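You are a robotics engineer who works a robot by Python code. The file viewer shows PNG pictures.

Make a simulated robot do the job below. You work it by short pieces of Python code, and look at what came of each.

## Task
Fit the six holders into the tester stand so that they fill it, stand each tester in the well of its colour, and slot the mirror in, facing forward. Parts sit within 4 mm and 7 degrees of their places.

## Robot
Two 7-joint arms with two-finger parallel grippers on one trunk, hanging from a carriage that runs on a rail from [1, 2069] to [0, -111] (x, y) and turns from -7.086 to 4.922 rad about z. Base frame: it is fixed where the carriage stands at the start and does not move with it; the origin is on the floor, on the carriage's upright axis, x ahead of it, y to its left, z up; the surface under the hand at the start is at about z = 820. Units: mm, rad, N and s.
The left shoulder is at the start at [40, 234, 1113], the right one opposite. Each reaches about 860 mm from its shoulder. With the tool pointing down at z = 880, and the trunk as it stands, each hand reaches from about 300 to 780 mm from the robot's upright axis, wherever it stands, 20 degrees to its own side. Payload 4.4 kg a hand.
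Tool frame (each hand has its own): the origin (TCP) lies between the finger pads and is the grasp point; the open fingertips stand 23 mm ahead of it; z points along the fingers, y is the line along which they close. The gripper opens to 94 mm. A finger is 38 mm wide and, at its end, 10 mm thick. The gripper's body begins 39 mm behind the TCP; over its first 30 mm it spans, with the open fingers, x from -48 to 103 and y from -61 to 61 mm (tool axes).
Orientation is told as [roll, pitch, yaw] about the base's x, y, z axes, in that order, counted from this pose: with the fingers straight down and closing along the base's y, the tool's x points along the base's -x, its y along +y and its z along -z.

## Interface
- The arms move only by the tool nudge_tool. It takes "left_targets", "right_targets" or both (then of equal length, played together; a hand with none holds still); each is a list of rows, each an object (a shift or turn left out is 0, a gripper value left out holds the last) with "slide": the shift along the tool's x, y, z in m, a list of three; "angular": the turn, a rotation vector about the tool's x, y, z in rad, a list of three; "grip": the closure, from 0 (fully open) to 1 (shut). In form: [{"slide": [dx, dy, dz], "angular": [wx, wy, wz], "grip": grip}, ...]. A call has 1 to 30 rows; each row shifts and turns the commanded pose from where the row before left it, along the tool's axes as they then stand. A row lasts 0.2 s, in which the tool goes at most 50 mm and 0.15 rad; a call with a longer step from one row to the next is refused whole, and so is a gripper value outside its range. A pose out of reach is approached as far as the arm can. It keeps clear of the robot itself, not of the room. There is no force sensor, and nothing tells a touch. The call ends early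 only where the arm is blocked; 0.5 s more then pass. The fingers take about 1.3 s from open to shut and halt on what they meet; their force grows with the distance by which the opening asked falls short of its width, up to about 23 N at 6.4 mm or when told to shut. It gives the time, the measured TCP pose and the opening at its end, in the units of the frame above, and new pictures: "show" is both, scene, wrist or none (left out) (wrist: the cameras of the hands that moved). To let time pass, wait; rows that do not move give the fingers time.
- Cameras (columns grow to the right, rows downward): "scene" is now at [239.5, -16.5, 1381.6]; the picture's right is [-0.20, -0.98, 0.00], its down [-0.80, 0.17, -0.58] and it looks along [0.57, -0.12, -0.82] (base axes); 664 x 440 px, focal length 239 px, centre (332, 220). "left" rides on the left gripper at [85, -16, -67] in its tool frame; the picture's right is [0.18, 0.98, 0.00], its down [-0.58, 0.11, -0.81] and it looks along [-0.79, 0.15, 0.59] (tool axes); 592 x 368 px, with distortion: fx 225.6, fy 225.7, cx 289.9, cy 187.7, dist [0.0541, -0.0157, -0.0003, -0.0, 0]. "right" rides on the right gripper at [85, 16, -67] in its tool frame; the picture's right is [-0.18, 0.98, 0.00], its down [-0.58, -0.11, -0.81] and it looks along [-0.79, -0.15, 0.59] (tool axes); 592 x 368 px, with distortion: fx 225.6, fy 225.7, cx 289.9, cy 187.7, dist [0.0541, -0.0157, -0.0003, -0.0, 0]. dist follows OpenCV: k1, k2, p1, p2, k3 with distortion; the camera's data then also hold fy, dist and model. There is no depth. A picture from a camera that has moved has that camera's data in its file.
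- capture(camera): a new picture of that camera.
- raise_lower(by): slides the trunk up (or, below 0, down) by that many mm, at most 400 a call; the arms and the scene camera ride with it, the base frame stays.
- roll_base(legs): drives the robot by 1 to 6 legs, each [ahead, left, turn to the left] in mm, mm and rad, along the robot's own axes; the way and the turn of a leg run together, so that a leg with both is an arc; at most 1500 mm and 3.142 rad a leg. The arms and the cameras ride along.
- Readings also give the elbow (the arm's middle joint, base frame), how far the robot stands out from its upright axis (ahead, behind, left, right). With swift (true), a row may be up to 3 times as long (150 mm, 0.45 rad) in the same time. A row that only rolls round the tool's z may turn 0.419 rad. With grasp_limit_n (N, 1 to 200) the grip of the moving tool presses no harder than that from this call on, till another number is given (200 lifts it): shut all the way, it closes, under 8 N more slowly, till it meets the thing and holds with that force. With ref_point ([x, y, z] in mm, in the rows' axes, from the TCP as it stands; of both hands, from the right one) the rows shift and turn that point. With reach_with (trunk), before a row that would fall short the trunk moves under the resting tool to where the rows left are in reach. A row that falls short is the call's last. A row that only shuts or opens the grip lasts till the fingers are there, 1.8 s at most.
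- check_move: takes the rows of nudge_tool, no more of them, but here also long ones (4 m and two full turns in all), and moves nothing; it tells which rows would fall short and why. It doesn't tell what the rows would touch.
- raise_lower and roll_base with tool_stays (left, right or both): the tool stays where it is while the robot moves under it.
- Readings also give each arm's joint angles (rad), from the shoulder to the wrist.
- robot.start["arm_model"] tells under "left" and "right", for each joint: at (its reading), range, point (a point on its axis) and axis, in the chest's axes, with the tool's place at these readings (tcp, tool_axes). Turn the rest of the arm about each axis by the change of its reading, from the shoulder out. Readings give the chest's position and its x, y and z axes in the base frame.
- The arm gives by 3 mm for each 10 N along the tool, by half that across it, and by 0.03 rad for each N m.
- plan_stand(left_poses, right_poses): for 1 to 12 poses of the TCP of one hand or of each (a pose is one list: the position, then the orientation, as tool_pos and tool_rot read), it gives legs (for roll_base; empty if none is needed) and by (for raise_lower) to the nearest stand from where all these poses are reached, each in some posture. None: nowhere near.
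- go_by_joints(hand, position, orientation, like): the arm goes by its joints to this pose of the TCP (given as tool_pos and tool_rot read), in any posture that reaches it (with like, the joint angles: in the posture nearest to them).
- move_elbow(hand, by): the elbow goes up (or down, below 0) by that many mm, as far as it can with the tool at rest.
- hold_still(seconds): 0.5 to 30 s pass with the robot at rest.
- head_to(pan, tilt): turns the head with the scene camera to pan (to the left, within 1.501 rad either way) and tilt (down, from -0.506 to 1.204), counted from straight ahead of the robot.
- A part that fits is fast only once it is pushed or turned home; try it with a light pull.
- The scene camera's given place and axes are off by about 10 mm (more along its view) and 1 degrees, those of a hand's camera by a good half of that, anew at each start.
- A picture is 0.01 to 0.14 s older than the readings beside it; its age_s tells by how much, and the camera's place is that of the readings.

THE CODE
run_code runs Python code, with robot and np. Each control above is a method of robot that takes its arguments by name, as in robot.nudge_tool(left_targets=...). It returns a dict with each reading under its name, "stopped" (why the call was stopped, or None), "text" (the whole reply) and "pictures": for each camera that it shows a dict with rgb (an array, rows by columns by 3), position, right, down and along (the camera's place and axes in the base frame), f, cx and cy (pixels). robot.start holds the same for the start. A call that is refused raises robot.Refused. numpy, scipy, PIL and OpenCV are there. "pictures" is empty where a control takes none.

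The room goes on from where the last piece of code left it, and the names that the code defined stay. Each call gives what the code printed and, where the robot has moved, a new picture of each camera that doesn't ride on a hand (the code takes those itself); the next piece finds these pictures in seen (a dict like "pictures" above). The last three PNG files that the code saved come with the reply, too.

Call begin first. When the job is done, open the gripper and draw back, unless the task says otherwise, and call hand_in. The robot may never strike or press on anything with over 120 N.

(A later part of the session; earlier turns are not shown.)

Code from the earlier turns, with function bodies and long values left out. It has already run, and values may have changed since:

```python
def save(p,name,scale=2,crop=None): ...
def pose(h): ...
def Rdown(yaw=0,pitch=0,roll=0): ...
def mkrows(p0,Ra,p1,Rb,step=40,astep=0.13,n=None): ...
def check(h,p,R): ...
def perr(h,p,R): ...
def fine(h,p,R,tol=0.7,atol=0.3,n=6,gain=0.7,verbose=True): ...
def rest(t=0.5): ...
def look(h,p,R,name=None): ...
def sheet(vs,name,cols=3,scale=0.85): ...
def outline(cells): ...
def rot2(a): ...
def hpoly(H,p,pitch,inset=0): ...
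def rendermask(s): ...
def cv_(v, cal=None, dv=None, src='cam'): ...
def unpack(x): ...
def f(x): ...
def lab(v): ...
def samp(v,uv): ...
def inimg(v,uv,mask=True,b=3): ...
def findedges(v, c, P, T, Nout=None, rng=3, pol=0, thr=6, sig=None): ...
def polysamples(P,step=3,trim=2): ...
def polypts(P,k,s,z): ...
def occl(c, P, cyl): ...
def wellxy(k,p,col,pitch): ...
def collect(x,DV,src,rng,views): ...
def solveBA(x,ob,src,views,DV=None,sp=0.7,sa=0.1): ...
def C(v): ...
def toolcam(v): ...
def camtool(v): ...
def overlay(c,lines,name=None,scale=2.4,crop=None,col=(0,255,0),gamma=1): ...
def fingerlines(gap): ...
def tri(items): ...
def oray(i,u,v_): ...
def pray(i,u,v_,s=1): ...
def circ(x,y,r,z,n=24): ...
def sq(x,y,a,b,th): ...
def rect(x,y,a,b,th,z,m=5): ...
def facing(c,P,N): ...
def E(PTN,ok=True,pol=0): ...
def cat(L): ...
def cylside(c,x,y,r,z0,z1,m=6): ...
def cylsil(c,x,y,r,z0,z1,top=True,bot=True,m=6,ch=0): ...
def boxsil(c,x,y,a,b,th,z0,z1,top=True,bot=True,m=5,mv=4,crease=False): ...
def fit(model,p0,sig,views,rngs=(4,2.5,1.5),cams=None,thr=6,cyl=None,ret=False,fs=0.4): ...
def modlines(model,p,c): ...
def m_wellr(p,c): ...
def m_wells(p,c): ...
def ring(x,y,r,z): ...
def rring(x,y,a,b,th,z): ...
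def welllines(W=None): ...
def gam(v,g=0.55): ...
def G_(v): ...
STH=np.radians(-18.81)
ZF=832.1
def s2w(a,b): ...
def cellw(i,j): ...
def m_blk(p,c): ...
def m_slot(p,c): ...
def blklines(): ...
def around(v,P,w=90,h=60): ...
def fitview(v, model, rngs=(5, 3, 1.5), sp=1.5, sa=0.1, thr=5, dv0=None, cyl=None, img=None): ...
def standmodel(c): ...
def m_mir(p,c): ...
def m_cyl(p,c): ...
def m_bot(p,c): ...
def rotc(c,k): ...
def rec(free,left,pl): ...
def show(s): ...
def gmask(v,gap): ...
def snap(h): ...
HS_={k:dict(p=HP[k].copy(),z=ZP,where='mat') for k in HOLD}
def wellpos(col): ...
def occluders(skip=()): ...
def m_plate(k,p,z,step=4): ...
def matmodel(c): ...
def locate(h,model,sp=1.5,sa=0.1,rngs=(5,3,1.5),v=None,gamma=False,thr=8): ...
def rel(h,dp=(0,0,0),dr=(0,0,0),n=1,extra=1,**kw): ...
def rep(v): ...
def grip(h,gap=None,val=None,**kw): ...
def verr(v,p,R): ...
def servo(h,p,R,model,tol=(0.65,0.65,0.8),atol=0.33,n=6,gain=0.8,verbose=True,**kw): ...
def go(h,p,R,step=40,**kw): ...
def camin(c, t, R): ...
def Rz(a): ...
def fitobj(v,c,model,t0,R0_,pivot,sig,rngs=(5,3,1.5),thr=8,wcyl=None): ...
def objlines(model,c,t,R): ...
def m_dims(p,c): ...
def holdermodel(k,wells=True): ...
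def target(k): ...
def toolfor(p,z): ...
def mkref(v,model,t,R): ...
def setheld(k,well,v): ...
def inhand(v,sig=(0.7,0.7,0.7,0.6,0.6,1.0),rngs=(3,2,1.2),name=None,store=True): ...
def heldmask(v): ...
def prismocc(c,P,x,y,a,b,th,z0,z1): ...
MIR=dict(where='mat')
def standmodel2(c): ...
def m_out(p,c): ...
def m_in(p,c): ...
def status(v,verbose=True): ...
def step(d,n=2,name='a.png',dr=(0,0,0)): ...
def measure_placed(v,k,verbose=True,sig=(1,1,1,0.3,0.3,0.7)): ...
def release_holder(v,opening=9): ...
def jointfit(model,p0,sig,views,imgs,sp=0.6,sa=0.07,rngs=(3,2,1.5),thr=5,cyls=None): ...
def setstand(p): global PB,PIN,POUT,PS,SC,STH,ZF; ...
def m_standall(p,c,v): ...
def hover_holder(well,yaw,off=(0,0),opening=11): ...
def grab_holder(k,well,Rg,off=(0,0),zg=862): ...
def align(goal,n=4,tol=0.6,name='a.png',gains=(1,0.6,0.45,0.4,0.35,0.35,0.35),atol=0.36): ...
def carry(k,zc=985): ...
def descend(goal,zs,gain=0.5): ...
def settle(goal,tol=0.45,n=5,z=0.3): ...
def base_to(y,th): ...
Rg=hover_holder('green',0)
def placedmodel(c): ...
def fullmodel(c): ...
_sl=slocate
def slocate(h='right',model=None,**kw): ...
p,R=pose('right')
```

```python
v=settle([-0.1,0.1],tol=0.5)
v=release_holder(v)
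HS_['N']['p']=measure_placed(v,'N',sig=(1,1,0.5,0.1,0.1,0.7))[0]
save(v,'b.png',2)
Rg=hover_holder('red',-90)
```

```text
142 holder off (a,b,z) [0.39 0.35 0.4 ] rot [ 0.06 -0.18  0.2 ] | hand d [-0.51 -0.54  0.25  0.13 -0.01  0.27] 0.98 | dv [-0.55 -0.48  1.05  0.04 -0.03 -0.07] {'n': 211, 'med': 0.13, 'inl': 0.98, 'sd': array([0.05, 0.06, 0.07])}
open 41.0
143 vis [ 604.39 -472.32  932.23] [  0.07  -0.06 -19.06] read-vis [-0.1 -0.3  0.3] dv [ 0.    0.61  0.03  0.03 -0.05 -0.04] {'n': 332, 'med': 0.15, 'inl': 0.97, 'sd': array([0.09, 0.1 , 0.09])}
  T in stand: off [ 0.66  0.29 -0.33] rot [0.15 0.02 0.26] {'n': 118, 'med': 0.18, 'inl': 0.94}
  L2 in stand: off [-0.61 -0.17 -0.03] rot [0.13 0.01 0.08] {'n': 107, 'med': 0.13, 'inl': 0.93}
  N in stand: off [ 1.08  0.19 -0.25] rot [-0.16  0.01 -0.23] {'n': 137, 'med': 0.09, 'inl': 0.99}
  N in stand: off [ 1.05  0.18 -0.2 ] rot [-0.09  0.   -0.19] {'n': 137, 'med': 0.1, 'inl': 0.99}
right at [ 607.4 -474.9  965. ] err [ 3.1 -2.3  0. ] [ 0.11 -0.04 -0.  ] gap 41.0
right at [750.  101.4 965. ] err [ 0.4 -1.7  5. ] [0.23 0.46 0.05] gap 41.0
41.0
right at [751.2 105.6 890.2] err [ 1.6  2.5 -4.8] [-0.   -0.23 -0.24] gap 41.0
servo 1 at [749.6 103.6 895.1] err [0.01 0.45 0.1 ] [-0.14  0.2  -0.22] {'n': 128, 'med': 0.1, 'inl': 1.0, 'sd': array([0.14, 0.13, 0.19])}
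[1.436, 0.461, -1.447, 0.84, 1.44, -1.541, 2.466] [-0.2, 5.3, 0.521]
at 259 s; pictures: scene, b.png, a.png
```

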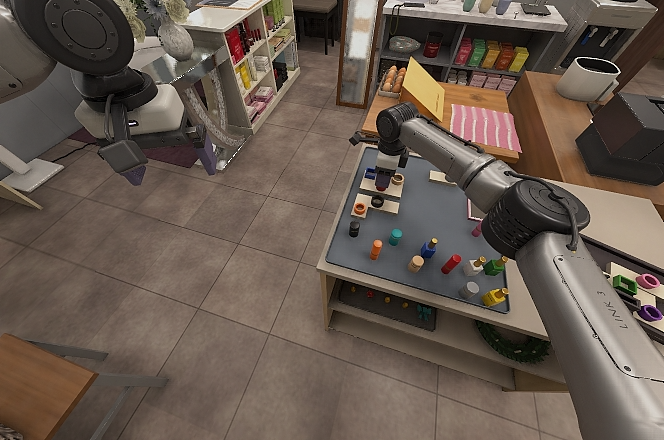

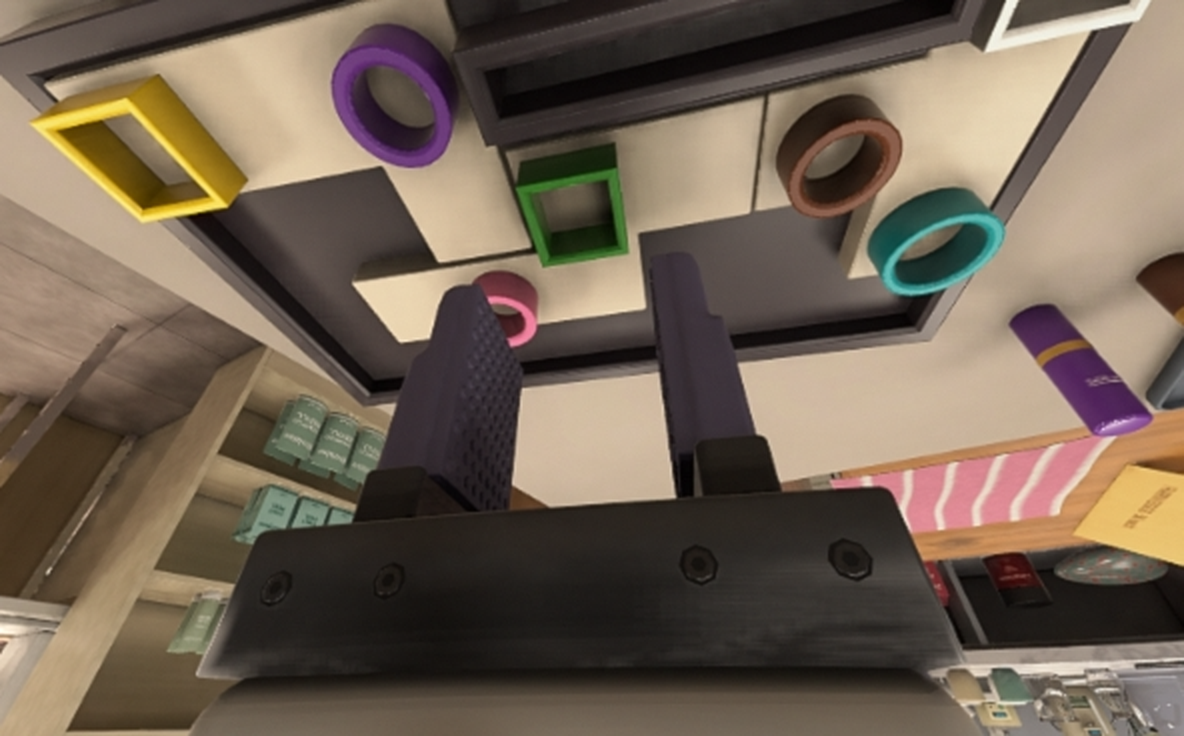

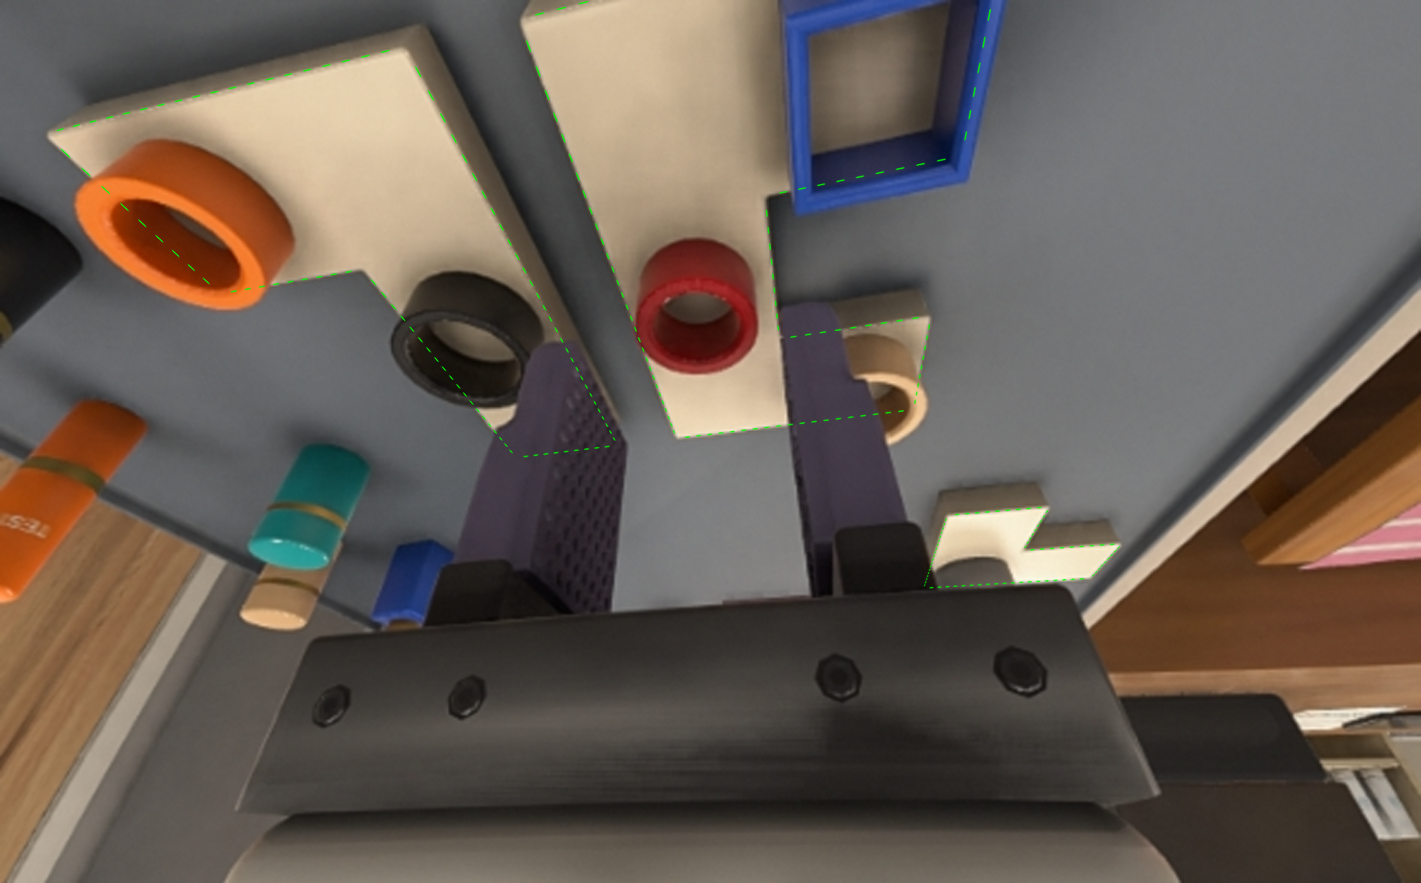

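```python
grab_holder('U','red',Rg)
carry('U')
v=align(np.array([0.9,-0.6,35]),tol=0.9,n=3)
```

```text
servo 2 at [748.9 103.4 862.8] err [-0.69  0.23  0.83] [-0.11  0.21 -0.16] {'n': 91, 'med': 0.14, 'inl': 0.99, 'sd': array([0.13, 0.07, 0.18])}
gap 30.4
gripped {'n': 94, 'med': 0.06, 'inl': 0.97, 'd': array([-1.4 ,  0.08,  0.  , -0.  ,  0.08, -0.04]), 'sd': array([0.04, 0.03, 0.06, 0.06, 0.11, 0.05])}
lifted {'n': 95, 'med': 0.06, 'inl': 0.97, 'd': array([-1.4 ,  0.11,  0.05,  0.04,  0.13, -0.04]), 'sd': array([0.04, 0.03, 0.06, 0.06, 0.11, 0.05])} gap 30.4
tilt in hand [ 0.15 -0.08 90.17]
right at [747.  103.2 987.8] err [0.  0.3 2.8] [0. 0. 0.] gap 30.4
[ 604.243 -606.933  870.935] [ -0.08   -0.15  -18.968]
right at [ 604.9 -606.6  980.8] err [ 0.7  0.3 -4.2] [ 0.38 -0.03  0.06] gap 30.4
[1.368, 1.806, -1.349, 1.143, 1.604, -1.611, 0.19] [287.9, -530.3, 1127.6]
right at [ 604.9 -607.2  917.3] err [ 0.7 -0.3  1.4] [0.31 0.11 0.06] gap 30.4
151 holder off (a,b,z) [ 1.42 -0.14 45.62] rot [ 0.04  0.02 -0.05] | hand d [-1.31  0.13  0.11  0.03  0.23 -0.16] 0.95 | dv [ 1.74 -0.02 -0.8  -0.02 -0.03 -0.04] {'n': 81, 'med': 0.1, 'inl': 0.96, 'sd': array([0.2 , 0.24, 0.18])}
152 holder off (a,b,z) [ 1.17 -0.09 35.63] rot [ 0.09  0.26 -0.11] | hand d [-1.23  0.23  0.29  0.24  0.2  -0.21] 1.0 | dv [ 0.04 -0.54  0.16 -0.01 -0.06 -0.07] {'n': 74, 'med': 0.11, 'inl': 0.96, 'sd': array([0.19, 0.23, 0.18])}
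at 277 s; pictures: scene, a.png
```

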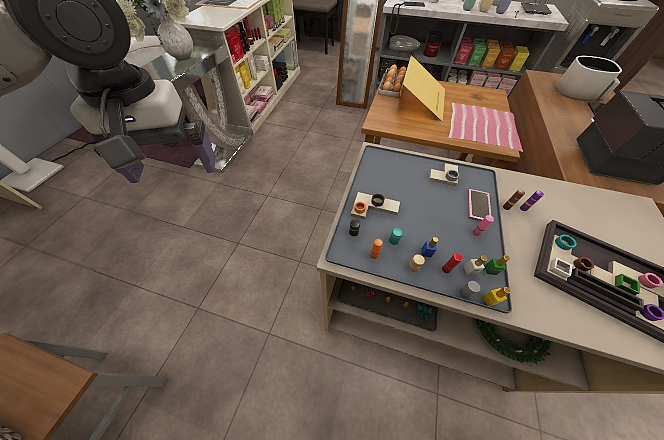

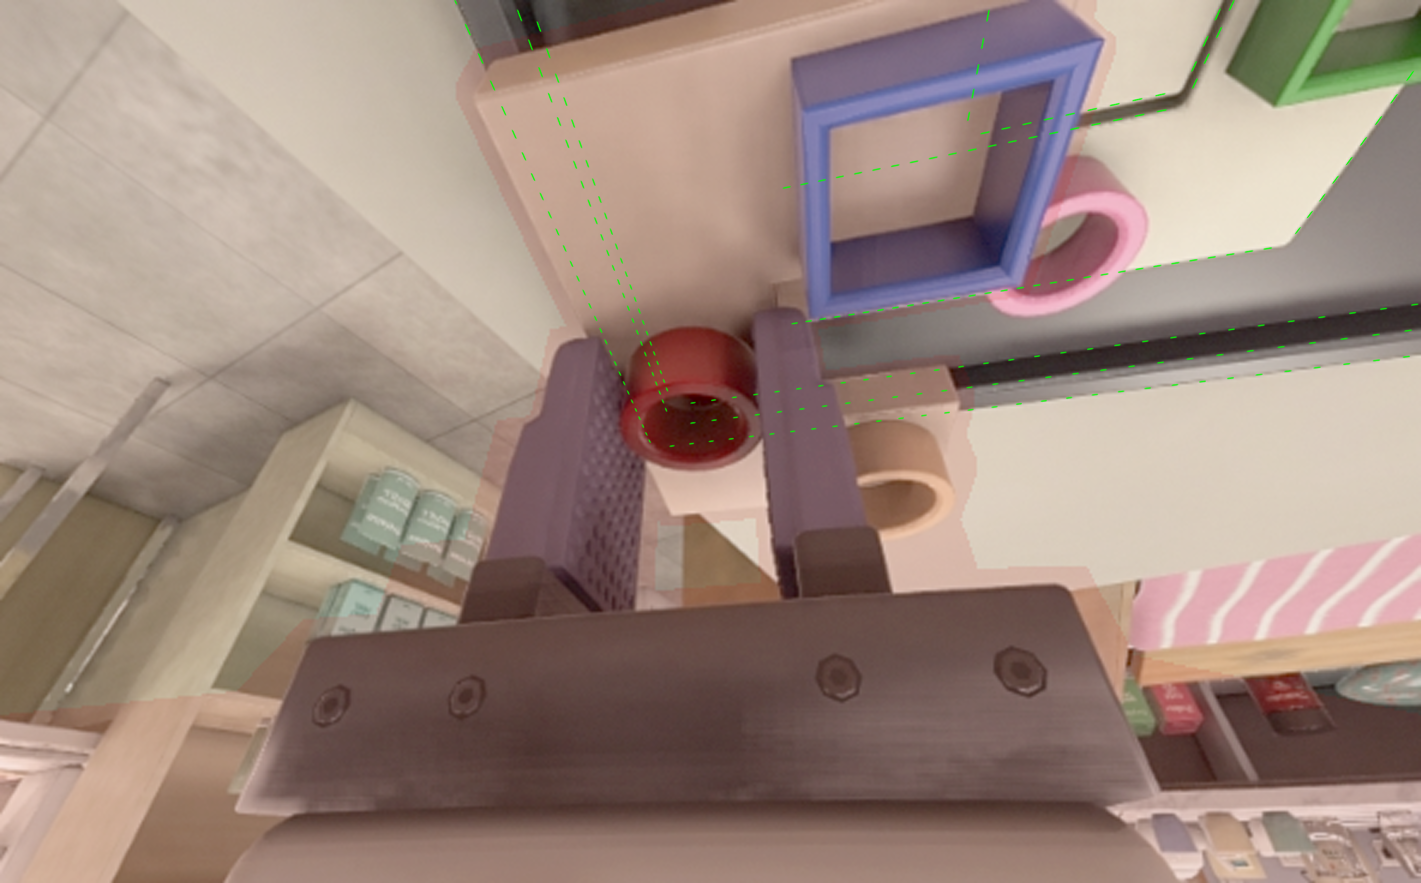

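```python
rel('right',Rz(STH)@[-0.2,-0.2,-20],n=5,extra=2)
v=align(np.array([0.7,-0.4,15]),n=3)
v,ok=descend([0.6,-0.3],[11.5,8.5,5.5,3],gain=0.4)
```

```text
153 holder off (a,b,z) [ 1.46 -0.33 15.39] rot [-0.15 -0.14  0.06] | hand d [-1.35  0.1   0.1   0.08  0.06 -0.01] 0.94 | dv [ 0.22 -0.49 -1.28 -0.   -0.03 -0.1 ] {'n': 90, 'med': 0.15, 'inl': 0.94, 'sd': array([0.13, 0.2 , 0.13])}
154 holder off (a,b,z) [ 0.53 -1.16 15.1 ] rot [-0.09 -0.27  0.11] | hand d [-1.42  0.05  0.03 -0.   -0.02  0.03] 0.94 | dv [ 0.09  0.14 -0.39  0.01 -0.11 -0.1 ] {'n': 79, 'med': 0.14, 'inl': 0.91, 'sd': array([0.14, 0.2 , 0.15])}
155 holder off (a,b,z) [ 0.5   0.42 14.75] rot [-0.15 -0.26  0.06] | hand d [-1.41  0.04  0.02  0.02 -0.02  0.04] 0.97 | dv [ 1.01  0.21  0.17 -0.   -0.01 -0.05] {'n': 89, 'med': 0.12, 'inl': 0.94, 'sd': array([0.13, 0.2 , 0.11])}
156 holder off (a,b,z) [ 1.09 -0.18 14.38] rot [0.23 0.04 0.1 ] | hand d [-1.4   0.03  0.02 -0.    0.    0.04] 0.97 | dv [-0.08 -0.18 -0.53 -0.02 -0.02 -0.07] {'n': 88, 'med': 0.11, 'inl': 0.93, 'sd': array([0.13, 0.2 , 0.12])}
157 holder off (a,b,z) [ 0.93 -0.65 12.86] rot [0.21 0.08 0.09] | hand d [-1.37  0.04  0.05  0.04  0.06  0.02] 0.94 | dv [ 0.18 -0.96  0.33 -0.03 -0.06 -0.09] {'n': 89, 'med': 0.15, 'inl': 0.93, 'sd': array([0.13, 0.2 , 0.12])}
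158 holder off (a,b,z) [ 1.13 -1.16  8.71] rot [0.32 0.07 0.22] | hand d [-1.38 -0.03  0.01  0.02  0.07  0.05] 0.98 | dv [ 0.37 -0.51 -1.17 -0.01 -0.05 -0.09] {'n': 84, 'med': 0.14, 'inl': 0.92, 'sd': array([0.13, 0.19, 0.11])}
159 holder off (a,b,z) [ 0.6  -0.77  4.49] rot [0.2  0.19 0.12] | hand d [-1.37 -0.03 -0.05  0.14  0.1   0.06] 0.99 | dv [-0.21  0.3  -0.91 -0.02 -0.04 -0.04] {'n': 85, 'med': 0.11, 'inl': 0.94, 'sd': array([0.12, 0.19, 0.11])}
160 holder off (a,b,z) [ 0.05 -0.11  3.21] rot [0.07 0.08 0.08] | hand d [-1.37 -0.02  0.04  0.04  0.18  0.03] 0.98 | dv [-0.2   0.04  0.71  0.01 -0.05 -0.06] {'n': 85, 'med': 0.13, 'inl': 0.91, 'sd': array([0.13, 0.19, 0.1 ])}
at 284 s; pictures: scene, a.png
```

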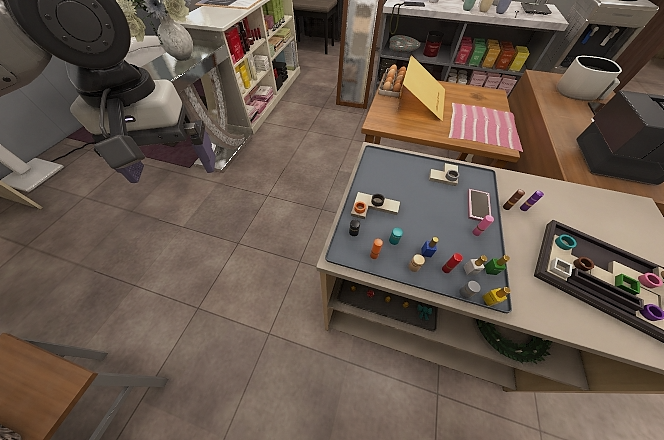

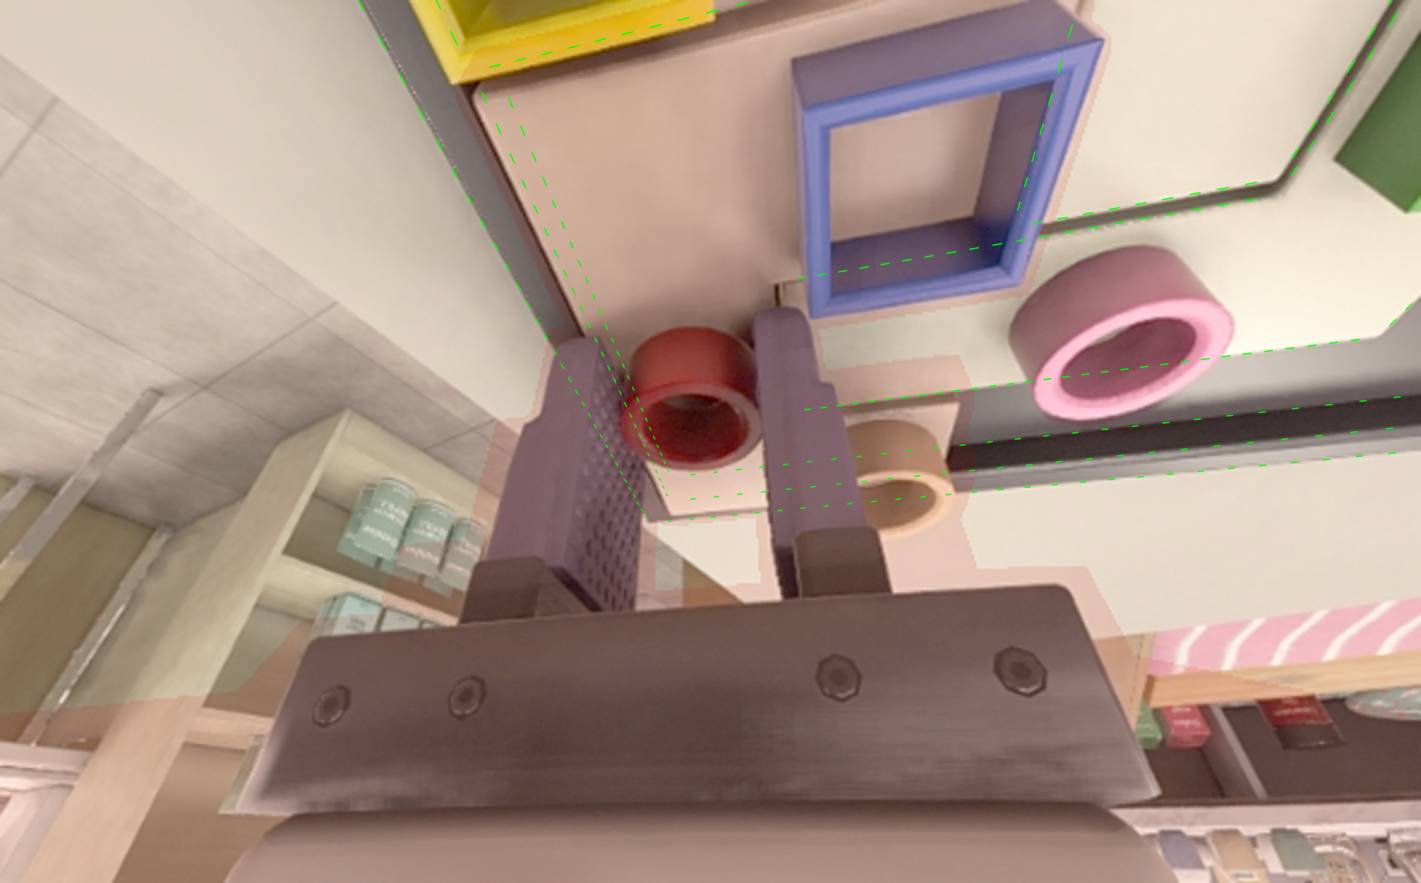

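```python
def refresh(v,ks=None):
    for q in ks or HS_:
        if HS_[q]['where']=='stand':
            p,e,a,info=measure_placed(v,q,verbose=False,sig=(1,1,0.5,0.1,0.1,0.5))
            if info['n']>80 and info['inl']>0.9: HS_[q]['p']=(p+HS_[q]['p'])/2 if not ks else p
v=settle([0.0,-0.3],tol=0.55)
v=release_holder(v); refresh(v,['U'])
save(v,'b.png',2)
Rg=hover_holder('black',0)
```

```text
161 holder off (a,b,z) [0.1  0.09 0.96] rot [0.09 0.06 0.14] | hand d [-1.38 -0.04  0.03  0.04  0.18  0.04] 0.96 | dv [-0.86  0.61 -0.55 -0.01 -0.09 -0.04] {'n': 86, 'med': 0.13, 'inl': 0.91, 'sd': array([0.12, 0.19, 0.1 ])}
162 holder off (a,b,z) [0.07 0.08 1.07] rot [0.15 0.05 0.15] | hand d [-1.41 -0.04  0.03  0.03  0.13  0.04] 0.99 | dv [-0.99  0.63 -0.56 -0.01 -0.1  -0.04] {'n': 86, 'med': 0.16, 'inl': 0.91, 'sd': array([0.12, 0.19, 0.1 ])}
163 holder off (a,b,z) [ 0.27 -0.29 -0.05] rot [-0.21  0.05  0.15] | hand d [-1.27 -0.04  0.04  0.09  0.45  0.01] 0.94 | dv [ 0.74 -0.45  0.11 -0.01 -0.03 -0.06] {'n': 89, 'med': 0.16, 'inl': 0.94, 'sd': array([0.12, 0.18, 0.1 ])}
open 39.5
164 vis [ 604.52 -608.87  930.7 ] [ -0.02  -0.17 -18.9 ] read-vis [-0.7  0.2  1.6] dv [-1.08 -0.62 -0.88 -0.1  -0.01  0.  ] {'n': 186, 'med': 0.15, 'inl': 0.98, 'sd': array([0.15, 0.21, 0.16])}
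  T in stand: off [ 0.41 -0.    0.  ] rot [0.   0.   0.29] {'n': 0, 'med': None, 'inl': 0}
  L2 in stand: off [-0.41 -0.24  0.02] rot [-0.   -0.    0.15] {'n': 13, 'med': 0.06, 'inl': 1.0}
  U in stand: off [ 0.24 -0.37 -0.24] rot [-0.04 -0.05  0.11] {'n': 123, 'med': 0.1, 'inl': 0.88}
  N in stand: off [ 1.41  0.89 -0.72] rot [ 0.05  0.13 -0.15] {'n': 89, 'med': 0.14, 'inl': 0.91}
right at [ 604.8 -608.8  964.6] err [ 1.  -0.1 -0.4] [ 0.11 -0.04  0.  ] gap 39.5
right at [689.  107.1 959.9] err [ 2.5  4.  -0.1] [-0.46  0.4  -0.17] gap 39.5
46.2
right at [686.4 102.1 892.9] err [-0.1 -1.  -2.1] [ 0.34 -0.06 -0.23] gap 46.2
servo 2 at [686.7 103.  893.9] err [ 0.18 -0.12 -1.09] [0.28 0.08 0.25] {'n': 56, 'med': 0.15, 'inl': 0.98, 'sd': array([0.22, 0.23, 0.2 ])}
[1.368, 0.592, -1.354, 1.232, 1.381, -1.606, 1.131] [-0.2, 5.3, 0.521]
at 300 s; pictures: scene, b.png, a.png
```

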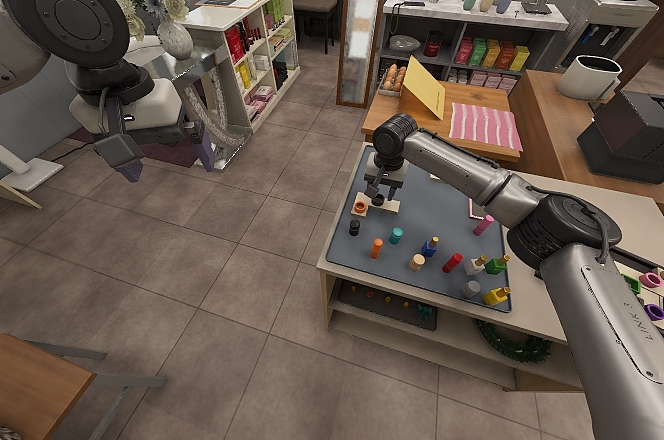

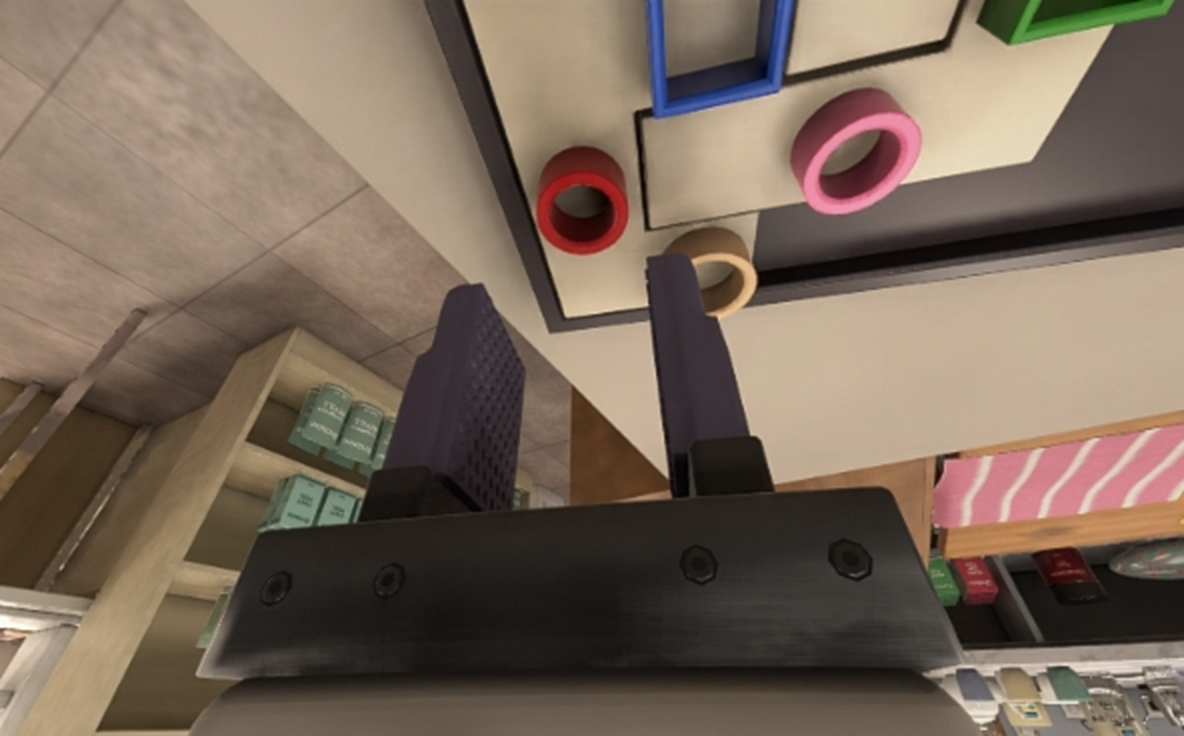

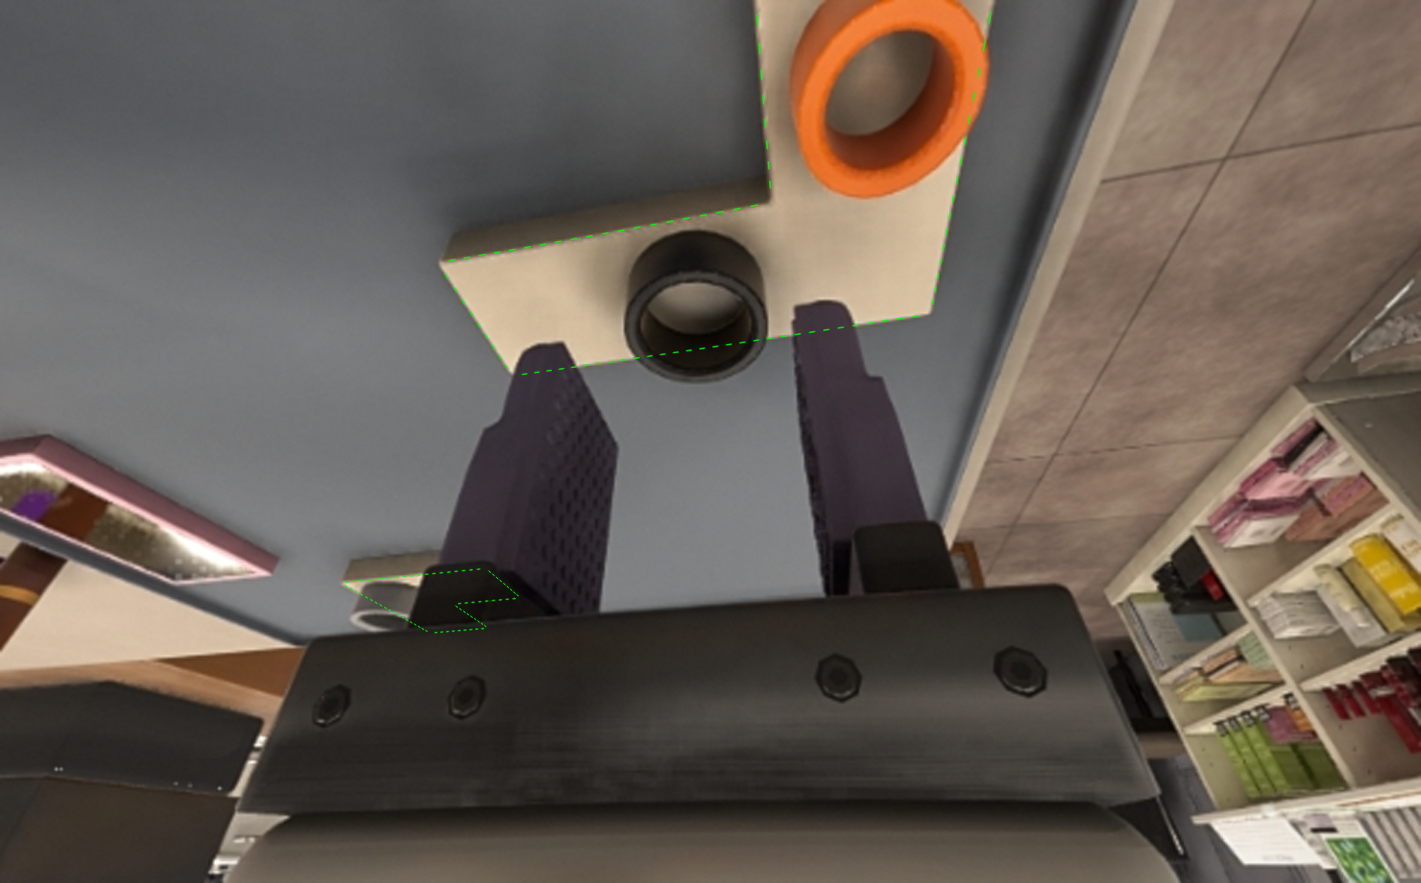

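```python
grab_holder('L1','black',Rg)
carry('L1')
v=align(np.array([1.1,0.6,35]),tol=0.9,n=3)
for q in('N','U','T'): measure_placed(v,q,sig=(1,1,0.3,0.1,0.1,0.4))
```

```text
servo 0 at [686.5 102.9 862. ] err [ 0.06 -0.23  0.05] [0.3  0.02 0.31] {'n': 49, 'med': 0.22, 'inl': 0.9, 'sd': array([0.16, 0.18, 0.17])}
gap 35.2
gripped {'n': 94, 'med': 0.05, 'inl': 1.0, 'd': array([-0.01, -0.96, -0.15, -0.04,  0.09, -0.15]), 'sd': array([0.05, 0.05, 0.07, 0.07, 0.13, 0.06])}
lifted {'n': 93, 'med': 0.08, 'inl': 1.0, 'd': array([-0.04, -0.98, -0.13, -0.01,  0.07, -0.16]), 'sd': array([0.05, 0.05, 0.07, 0.07, 0.13, 0.06])} gap 35.2
tilt in hand [-0.31  0.06 -0.39]
right at [686.1 105.6 984.9] err [ 0.2  2.5 -0.1] [0. 0. 0.] gap 35.2
[ 684.815 -501.169  870.329] [  0.314  -0.057 -18.406]
right at [ 680.5 -500.3  984.5] err [-4.3  0.9 -0.5] [ 0.1   0.03 -0.33] gap 35.2
[1.312, 1.595, -1.201, 1.157, 1.538, -1.674, 0.405] [352.9, -496.3, 1113.2]
right at [ 685.5 -501.2  914. ] err [ 0.7 -0.  -1.3] [-0.06  0.08  0.24] gap 35.2
171 holder off (a,b,z) [ 1.64 -0.25 44.48] rot [-0.02  0.24  0.19] | hand d [ 0.02 -0.95 -0.22 -0.11  0.19 -0.19] 0.99 | dv [ 1.22 -0.88  0.03  0.01 -0.02 -0.01] {'n': 142, 'med': 0.17, 'inl': 0.99, 'sd': array([0.17, 0.19, 0.1 ])}
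172 holder off (a,b,z) [ 1.32 -0.44 35.03] rot [-0.02  0.26  0.19] | hand d [-0.   -0.96 -0.21 -0.1   0.19 -0.19] 1.0 | dv [-0.06 -0.35 -0.1   0.04 -0.01 -0.06] {'n': 145, 'med': 0.15, 'inl': 0.95, 'sd': array([0.15, 0.18, 0.1 ])}
173 holder off (a,b,z) [ 0.47  0.41 34.59] rot [-0.03  0.15  0.17] | hand d [-0.   -0.96 -0.21 -0.1   0.18 -0.2 ] 0.99 | dv [-0.75  0.11  0.14  0.08  0.05  0.02] {'n': 146, 'med': 0.15, 'inl': 0.94, 'sd': array([0.16, 0.17, 0.1 ])}
  N in stand: off [ 1.05  0.26 -0.15] rot [ 0.    0.06 -0.17] {'n': 83, 'med': 0.12, 'inl': 0.93}
  U in stand: off [ 0.32 -0.48 -0.03] rot [0.02 0.   0.02] {'n': 101, 'med': 0.22, 'inl': 0.91}
  T in stand: off [ 0.52  0.28 -0.06] rot [0.   0.04 0.2 ] {'n': 19, 'med': 0.28, 'inl': 1.0}
at 315 s; pictures: scene, a.png
```

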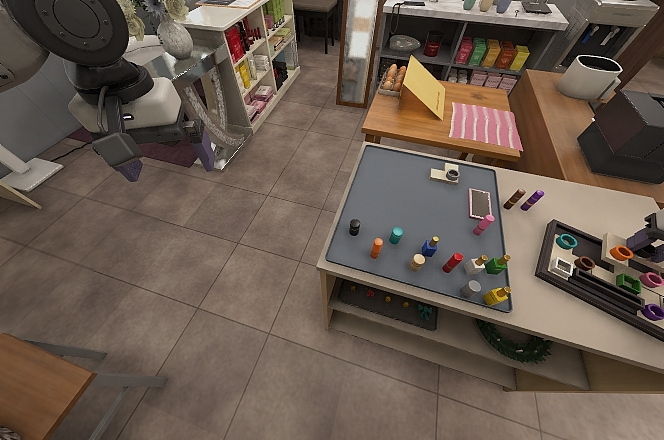

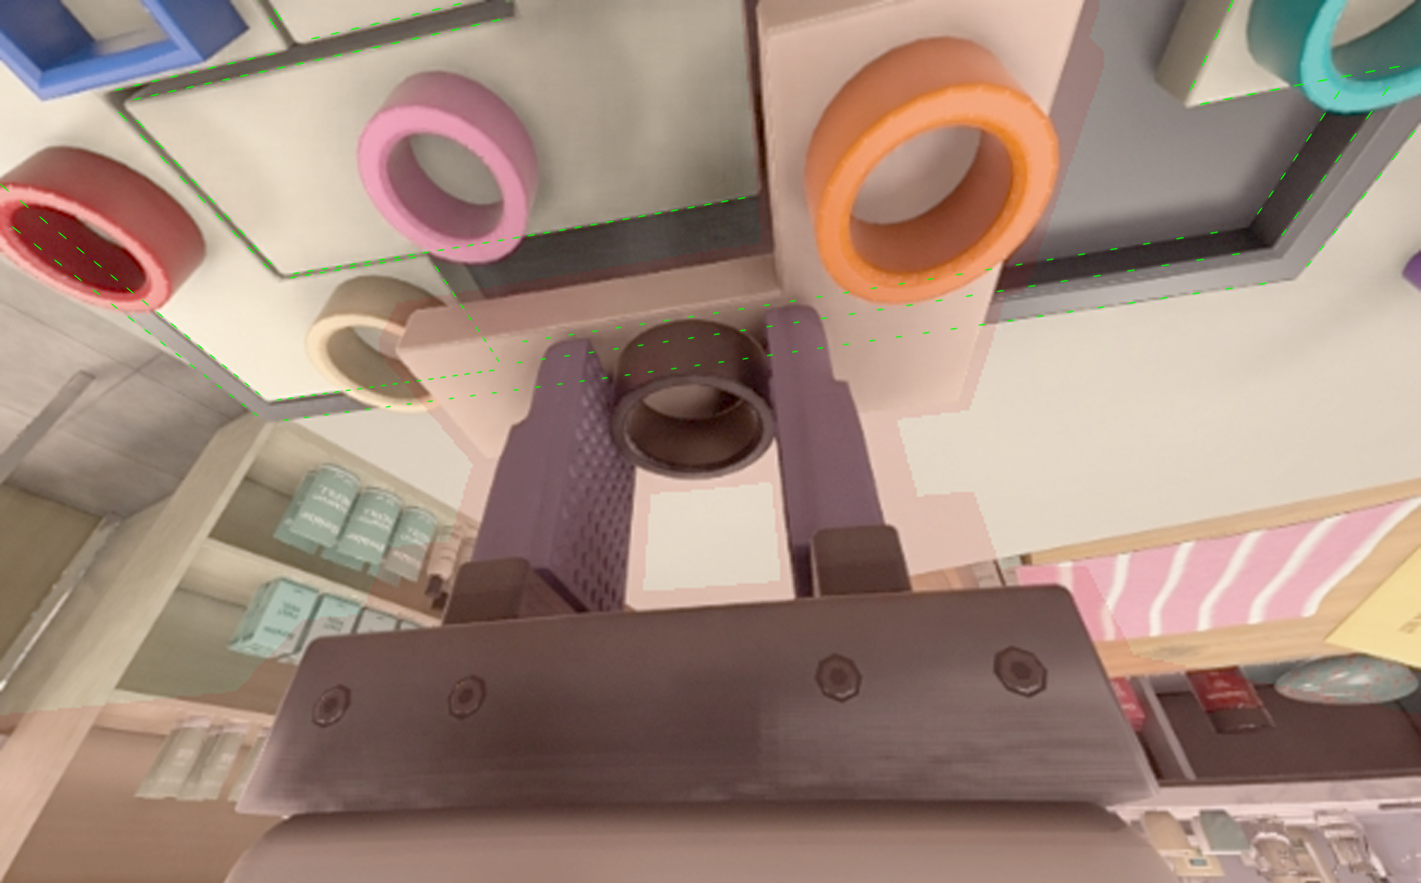

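```python
rel('right',Rz(STH)@[0.3,0.1,-19.5],n=5,extra=2)
v=align(np.array([1.1,0.6,15]),n=3)
v,ok=descend([1.0,0.6],[11],gain=0.4)
if ok: v,ok=descend([0.3,0.3],[8.5,5.5,3],gain=0.5)
```

```text
174 holder off (a,b,z) [ 1.32  0.87 13.91] rot [-0.07 -0.31  0.24] | hand d [ 0.03 -0.92 -0.18 -0.08  0.14 -0.13] 1.0 | dv [ 0.05  0.25 -0.03  0.08  0.07  0.04] {'n': 125, 'med': 0.19, 'inl': 0.9, 'sd': array([0.12, 0.13, 0.08])}
175 holder off (a,b,z) [ 2.36  1.12 11.99] rot [-0.06 -0.21  0.27] | hand d [ 0.04 -0.91 -0.19 -0.08  0.17 -0.11] 1.0 | dv [ 0.1  -0.12  0.04  0.06  0.01  0.06] {'n': 123, 'med': 0.18, 'inl': 0.9, 'sd': array([0.12, 0.14, 0.08])}
176 holder off (a,b,z) [0.66 1.12 7.9 ] rot [-0.03 -0.27  0.28] | hand d [ 0.04 -0.91 -0.17 -0.04  0.13 -0.09] 0.97 | dv [ 0.5   0.08 -0.38  0.17 -0.02 -0.01] {'n': 122, 'med': 0.19, 'inl': 0.88, 'sd': array([0.11, 0.13, 0.08])}
177 holder off (a,b,z) [ 0.9  -0.52  4.79] rot [ 0.01 -0.24  0.21] | hand d [ 0.04 -0.92 -0.17 -0.01  0.06 -0.11] 1.0 | dv [-0.36  0.72  1.14  0.04  0.01  0.04] {'n': 119, 'med': 0.2, 'inl': 0.91, 'sd': array([0.11, 0.13, 0.07])}
178 holder off (a,b,z) [0.13 0.41 3.64] rot [ 0.08 -0.37  0.28] | hand d [ 0.07 -0.9  -0.22  0.05  0.03 -0.09] 0.99 | dv [0.79 0.1  0.12 0.04 0.03 0.06] {'n': 124, 'med': 0.17, 'inl': 0.9, 'sd': array([0.11, 0.13, 0.07])}
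at 320 s; pictures: scene, a.png
```

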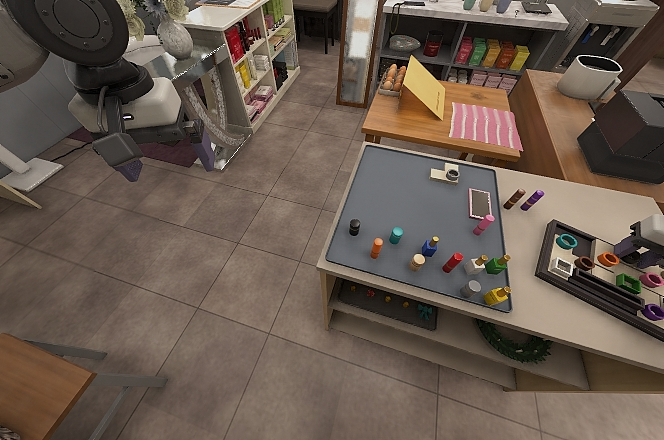

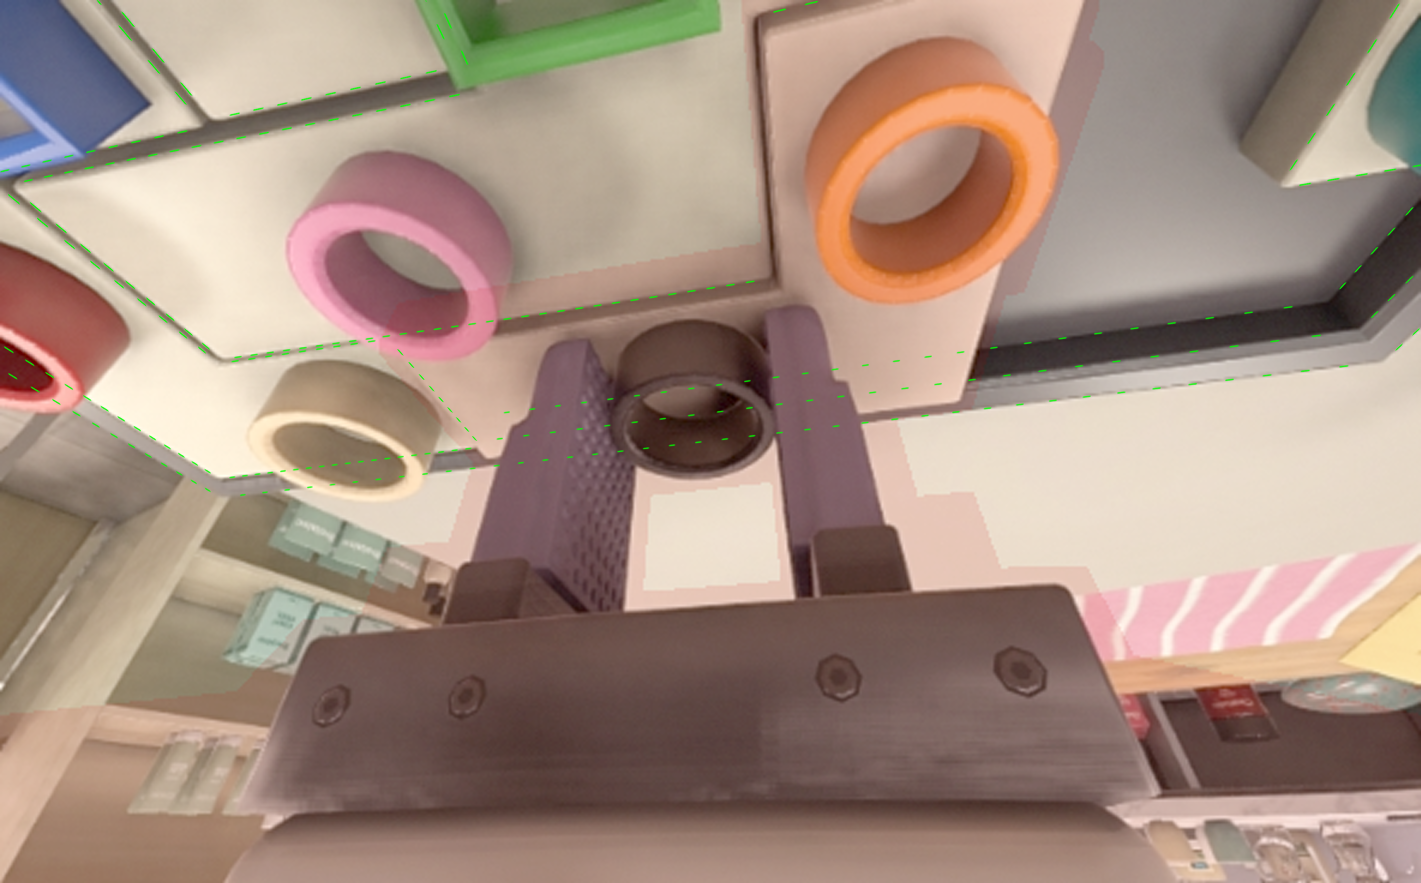

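```python
v=settle([0.2,-0.5],tol=0.5)
v=release_holder(v); refresh(v,['L1'])
save(v,'b.png',2)
p,R=pose('right'); go('right',[p[0],p[1],985],R); go('right',[700,-280,985],Rdown(-60))
base_to(0,45)
Rg=hover_holder('grey',-90)
```

```text
179 holder off (a,b,z) [ 0.99 -0.17  0.27] rot [-0.02 -0.16  0.28] | hand d [ 0.13 -0.85 -0.21 -0.03  0.1  -0.04] 1.0 | dv [-0.2   0.19  0.12  0.1   0.06  0.09] {'n': 122, 'med': 0.19, 'inl': 0.89, 'sd': array([0.11, 0.13, 0.07])}
180 holder off (a,b,z) [ 0.09 -0.71  0.93] rot [ 0.06 -0.37  0.3 ] | hand d [ 0.14 -0.85 -0.22  0.    0.05 -0.05] 0.99 | dv [ 0.19 -1.24 -0.02  0.06  0.01  0.08] {'n': 123, 'med': 0.2, 'inl': 0.91, 'sd': array([0.11, 0.13, 0.07])}
181 holder off (a,b,z) [ 0.07 -0.69  0.63] rot [ 0.05 -0.32  0.33] | hand d [ 0.15 -0.84 -0.23  0.01  0.08 -0.03] 1.0 | dv [ 0.1  -1.23  0.01  0.06  0.02  0.07] {'n': 122, 'med': 0.2, 'inl': 0.9, 'sd': array([0.11, 0.13, 0.07])}
open 44.3
182 vis [ 684.37 -502.87  932.37] [  0.32  -0.35 -18.21] read-vis [-1.7  0.6 -0.2] dv [ 0.65 -0.24  0.3  -0.01 -0.    0.01] {'n': 231, 'med': 0.21, 'inl': 0.95, 'sd': array([0.17, 0.15, 0.09])}
  T in stand: off [ 0.55  0.37 -0.14] rot [0.03 0.22 0.15] {'n': 14, 'med': 0.19, 'inl': 1.0}
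  L1 in stand: off [ 0.48 -0.67 -0.24] rot [0.13 0.26 0.25] {'n': 112, 'med': 0.12, 'inl': 0.98}
  L2 in stand: off [-0.61 -0.13  0.  ] rot [0.   0.   0.22] {'n': 0, 'med': None, 'inl': 0}
  U in stand: off [ 0.26 -0.62 -0.16] rot [0.   0.07 0.02] {'n': 127, 'med': 0.17, 'inl': 0.95}
  N in stand: off [ 0.99  0.06 -0.57] rot [-0.14  0.32 -0.07] {'n': 84, 'med': 0.1, 'inl': 0.96}
right at [ 686.5 -501.1  985.4] err [3.8 1.2 0.4] [0. 0. 0.] gap 44.3
right at [ 697.3 -281.3  984.1] err [-2.7 -1.3 -0.9] [-0.03  0.05 -0.1 ] gap 44.3
base [1.8, 4.9, 0.786] [] R [749.2, -86.4, 984.3] L [294.4, 501.5, 1138.6] [-28.2, 529.0, 1246.6]
right at [852.9 -98.7 960.3] err [-1.8 -0.7  0.3] [-0.06  0.11 -0.13] gap 44.3
46.4
right at [856.3 -95.4 895.5] err [1.6 2.6 0.5] [-0.06  0.06 -0.13] gap 46.4
servo 2 at [855.  -98.2 895.2] err [ 0.27 -0.16  0.24] [ 0.05 -0.07 -0.07] {'n': 46, 'med': 0.1, 'inl': 1.0, 'sd': array([0.24, 0.22, 0.19])}
[1.246, 1.105, -1.134, 0.862, 1.367, -1.585, 2.08] [1.8, 4.9, 0.786]
at 340 s; pictures: scene, b.png, a.png
```

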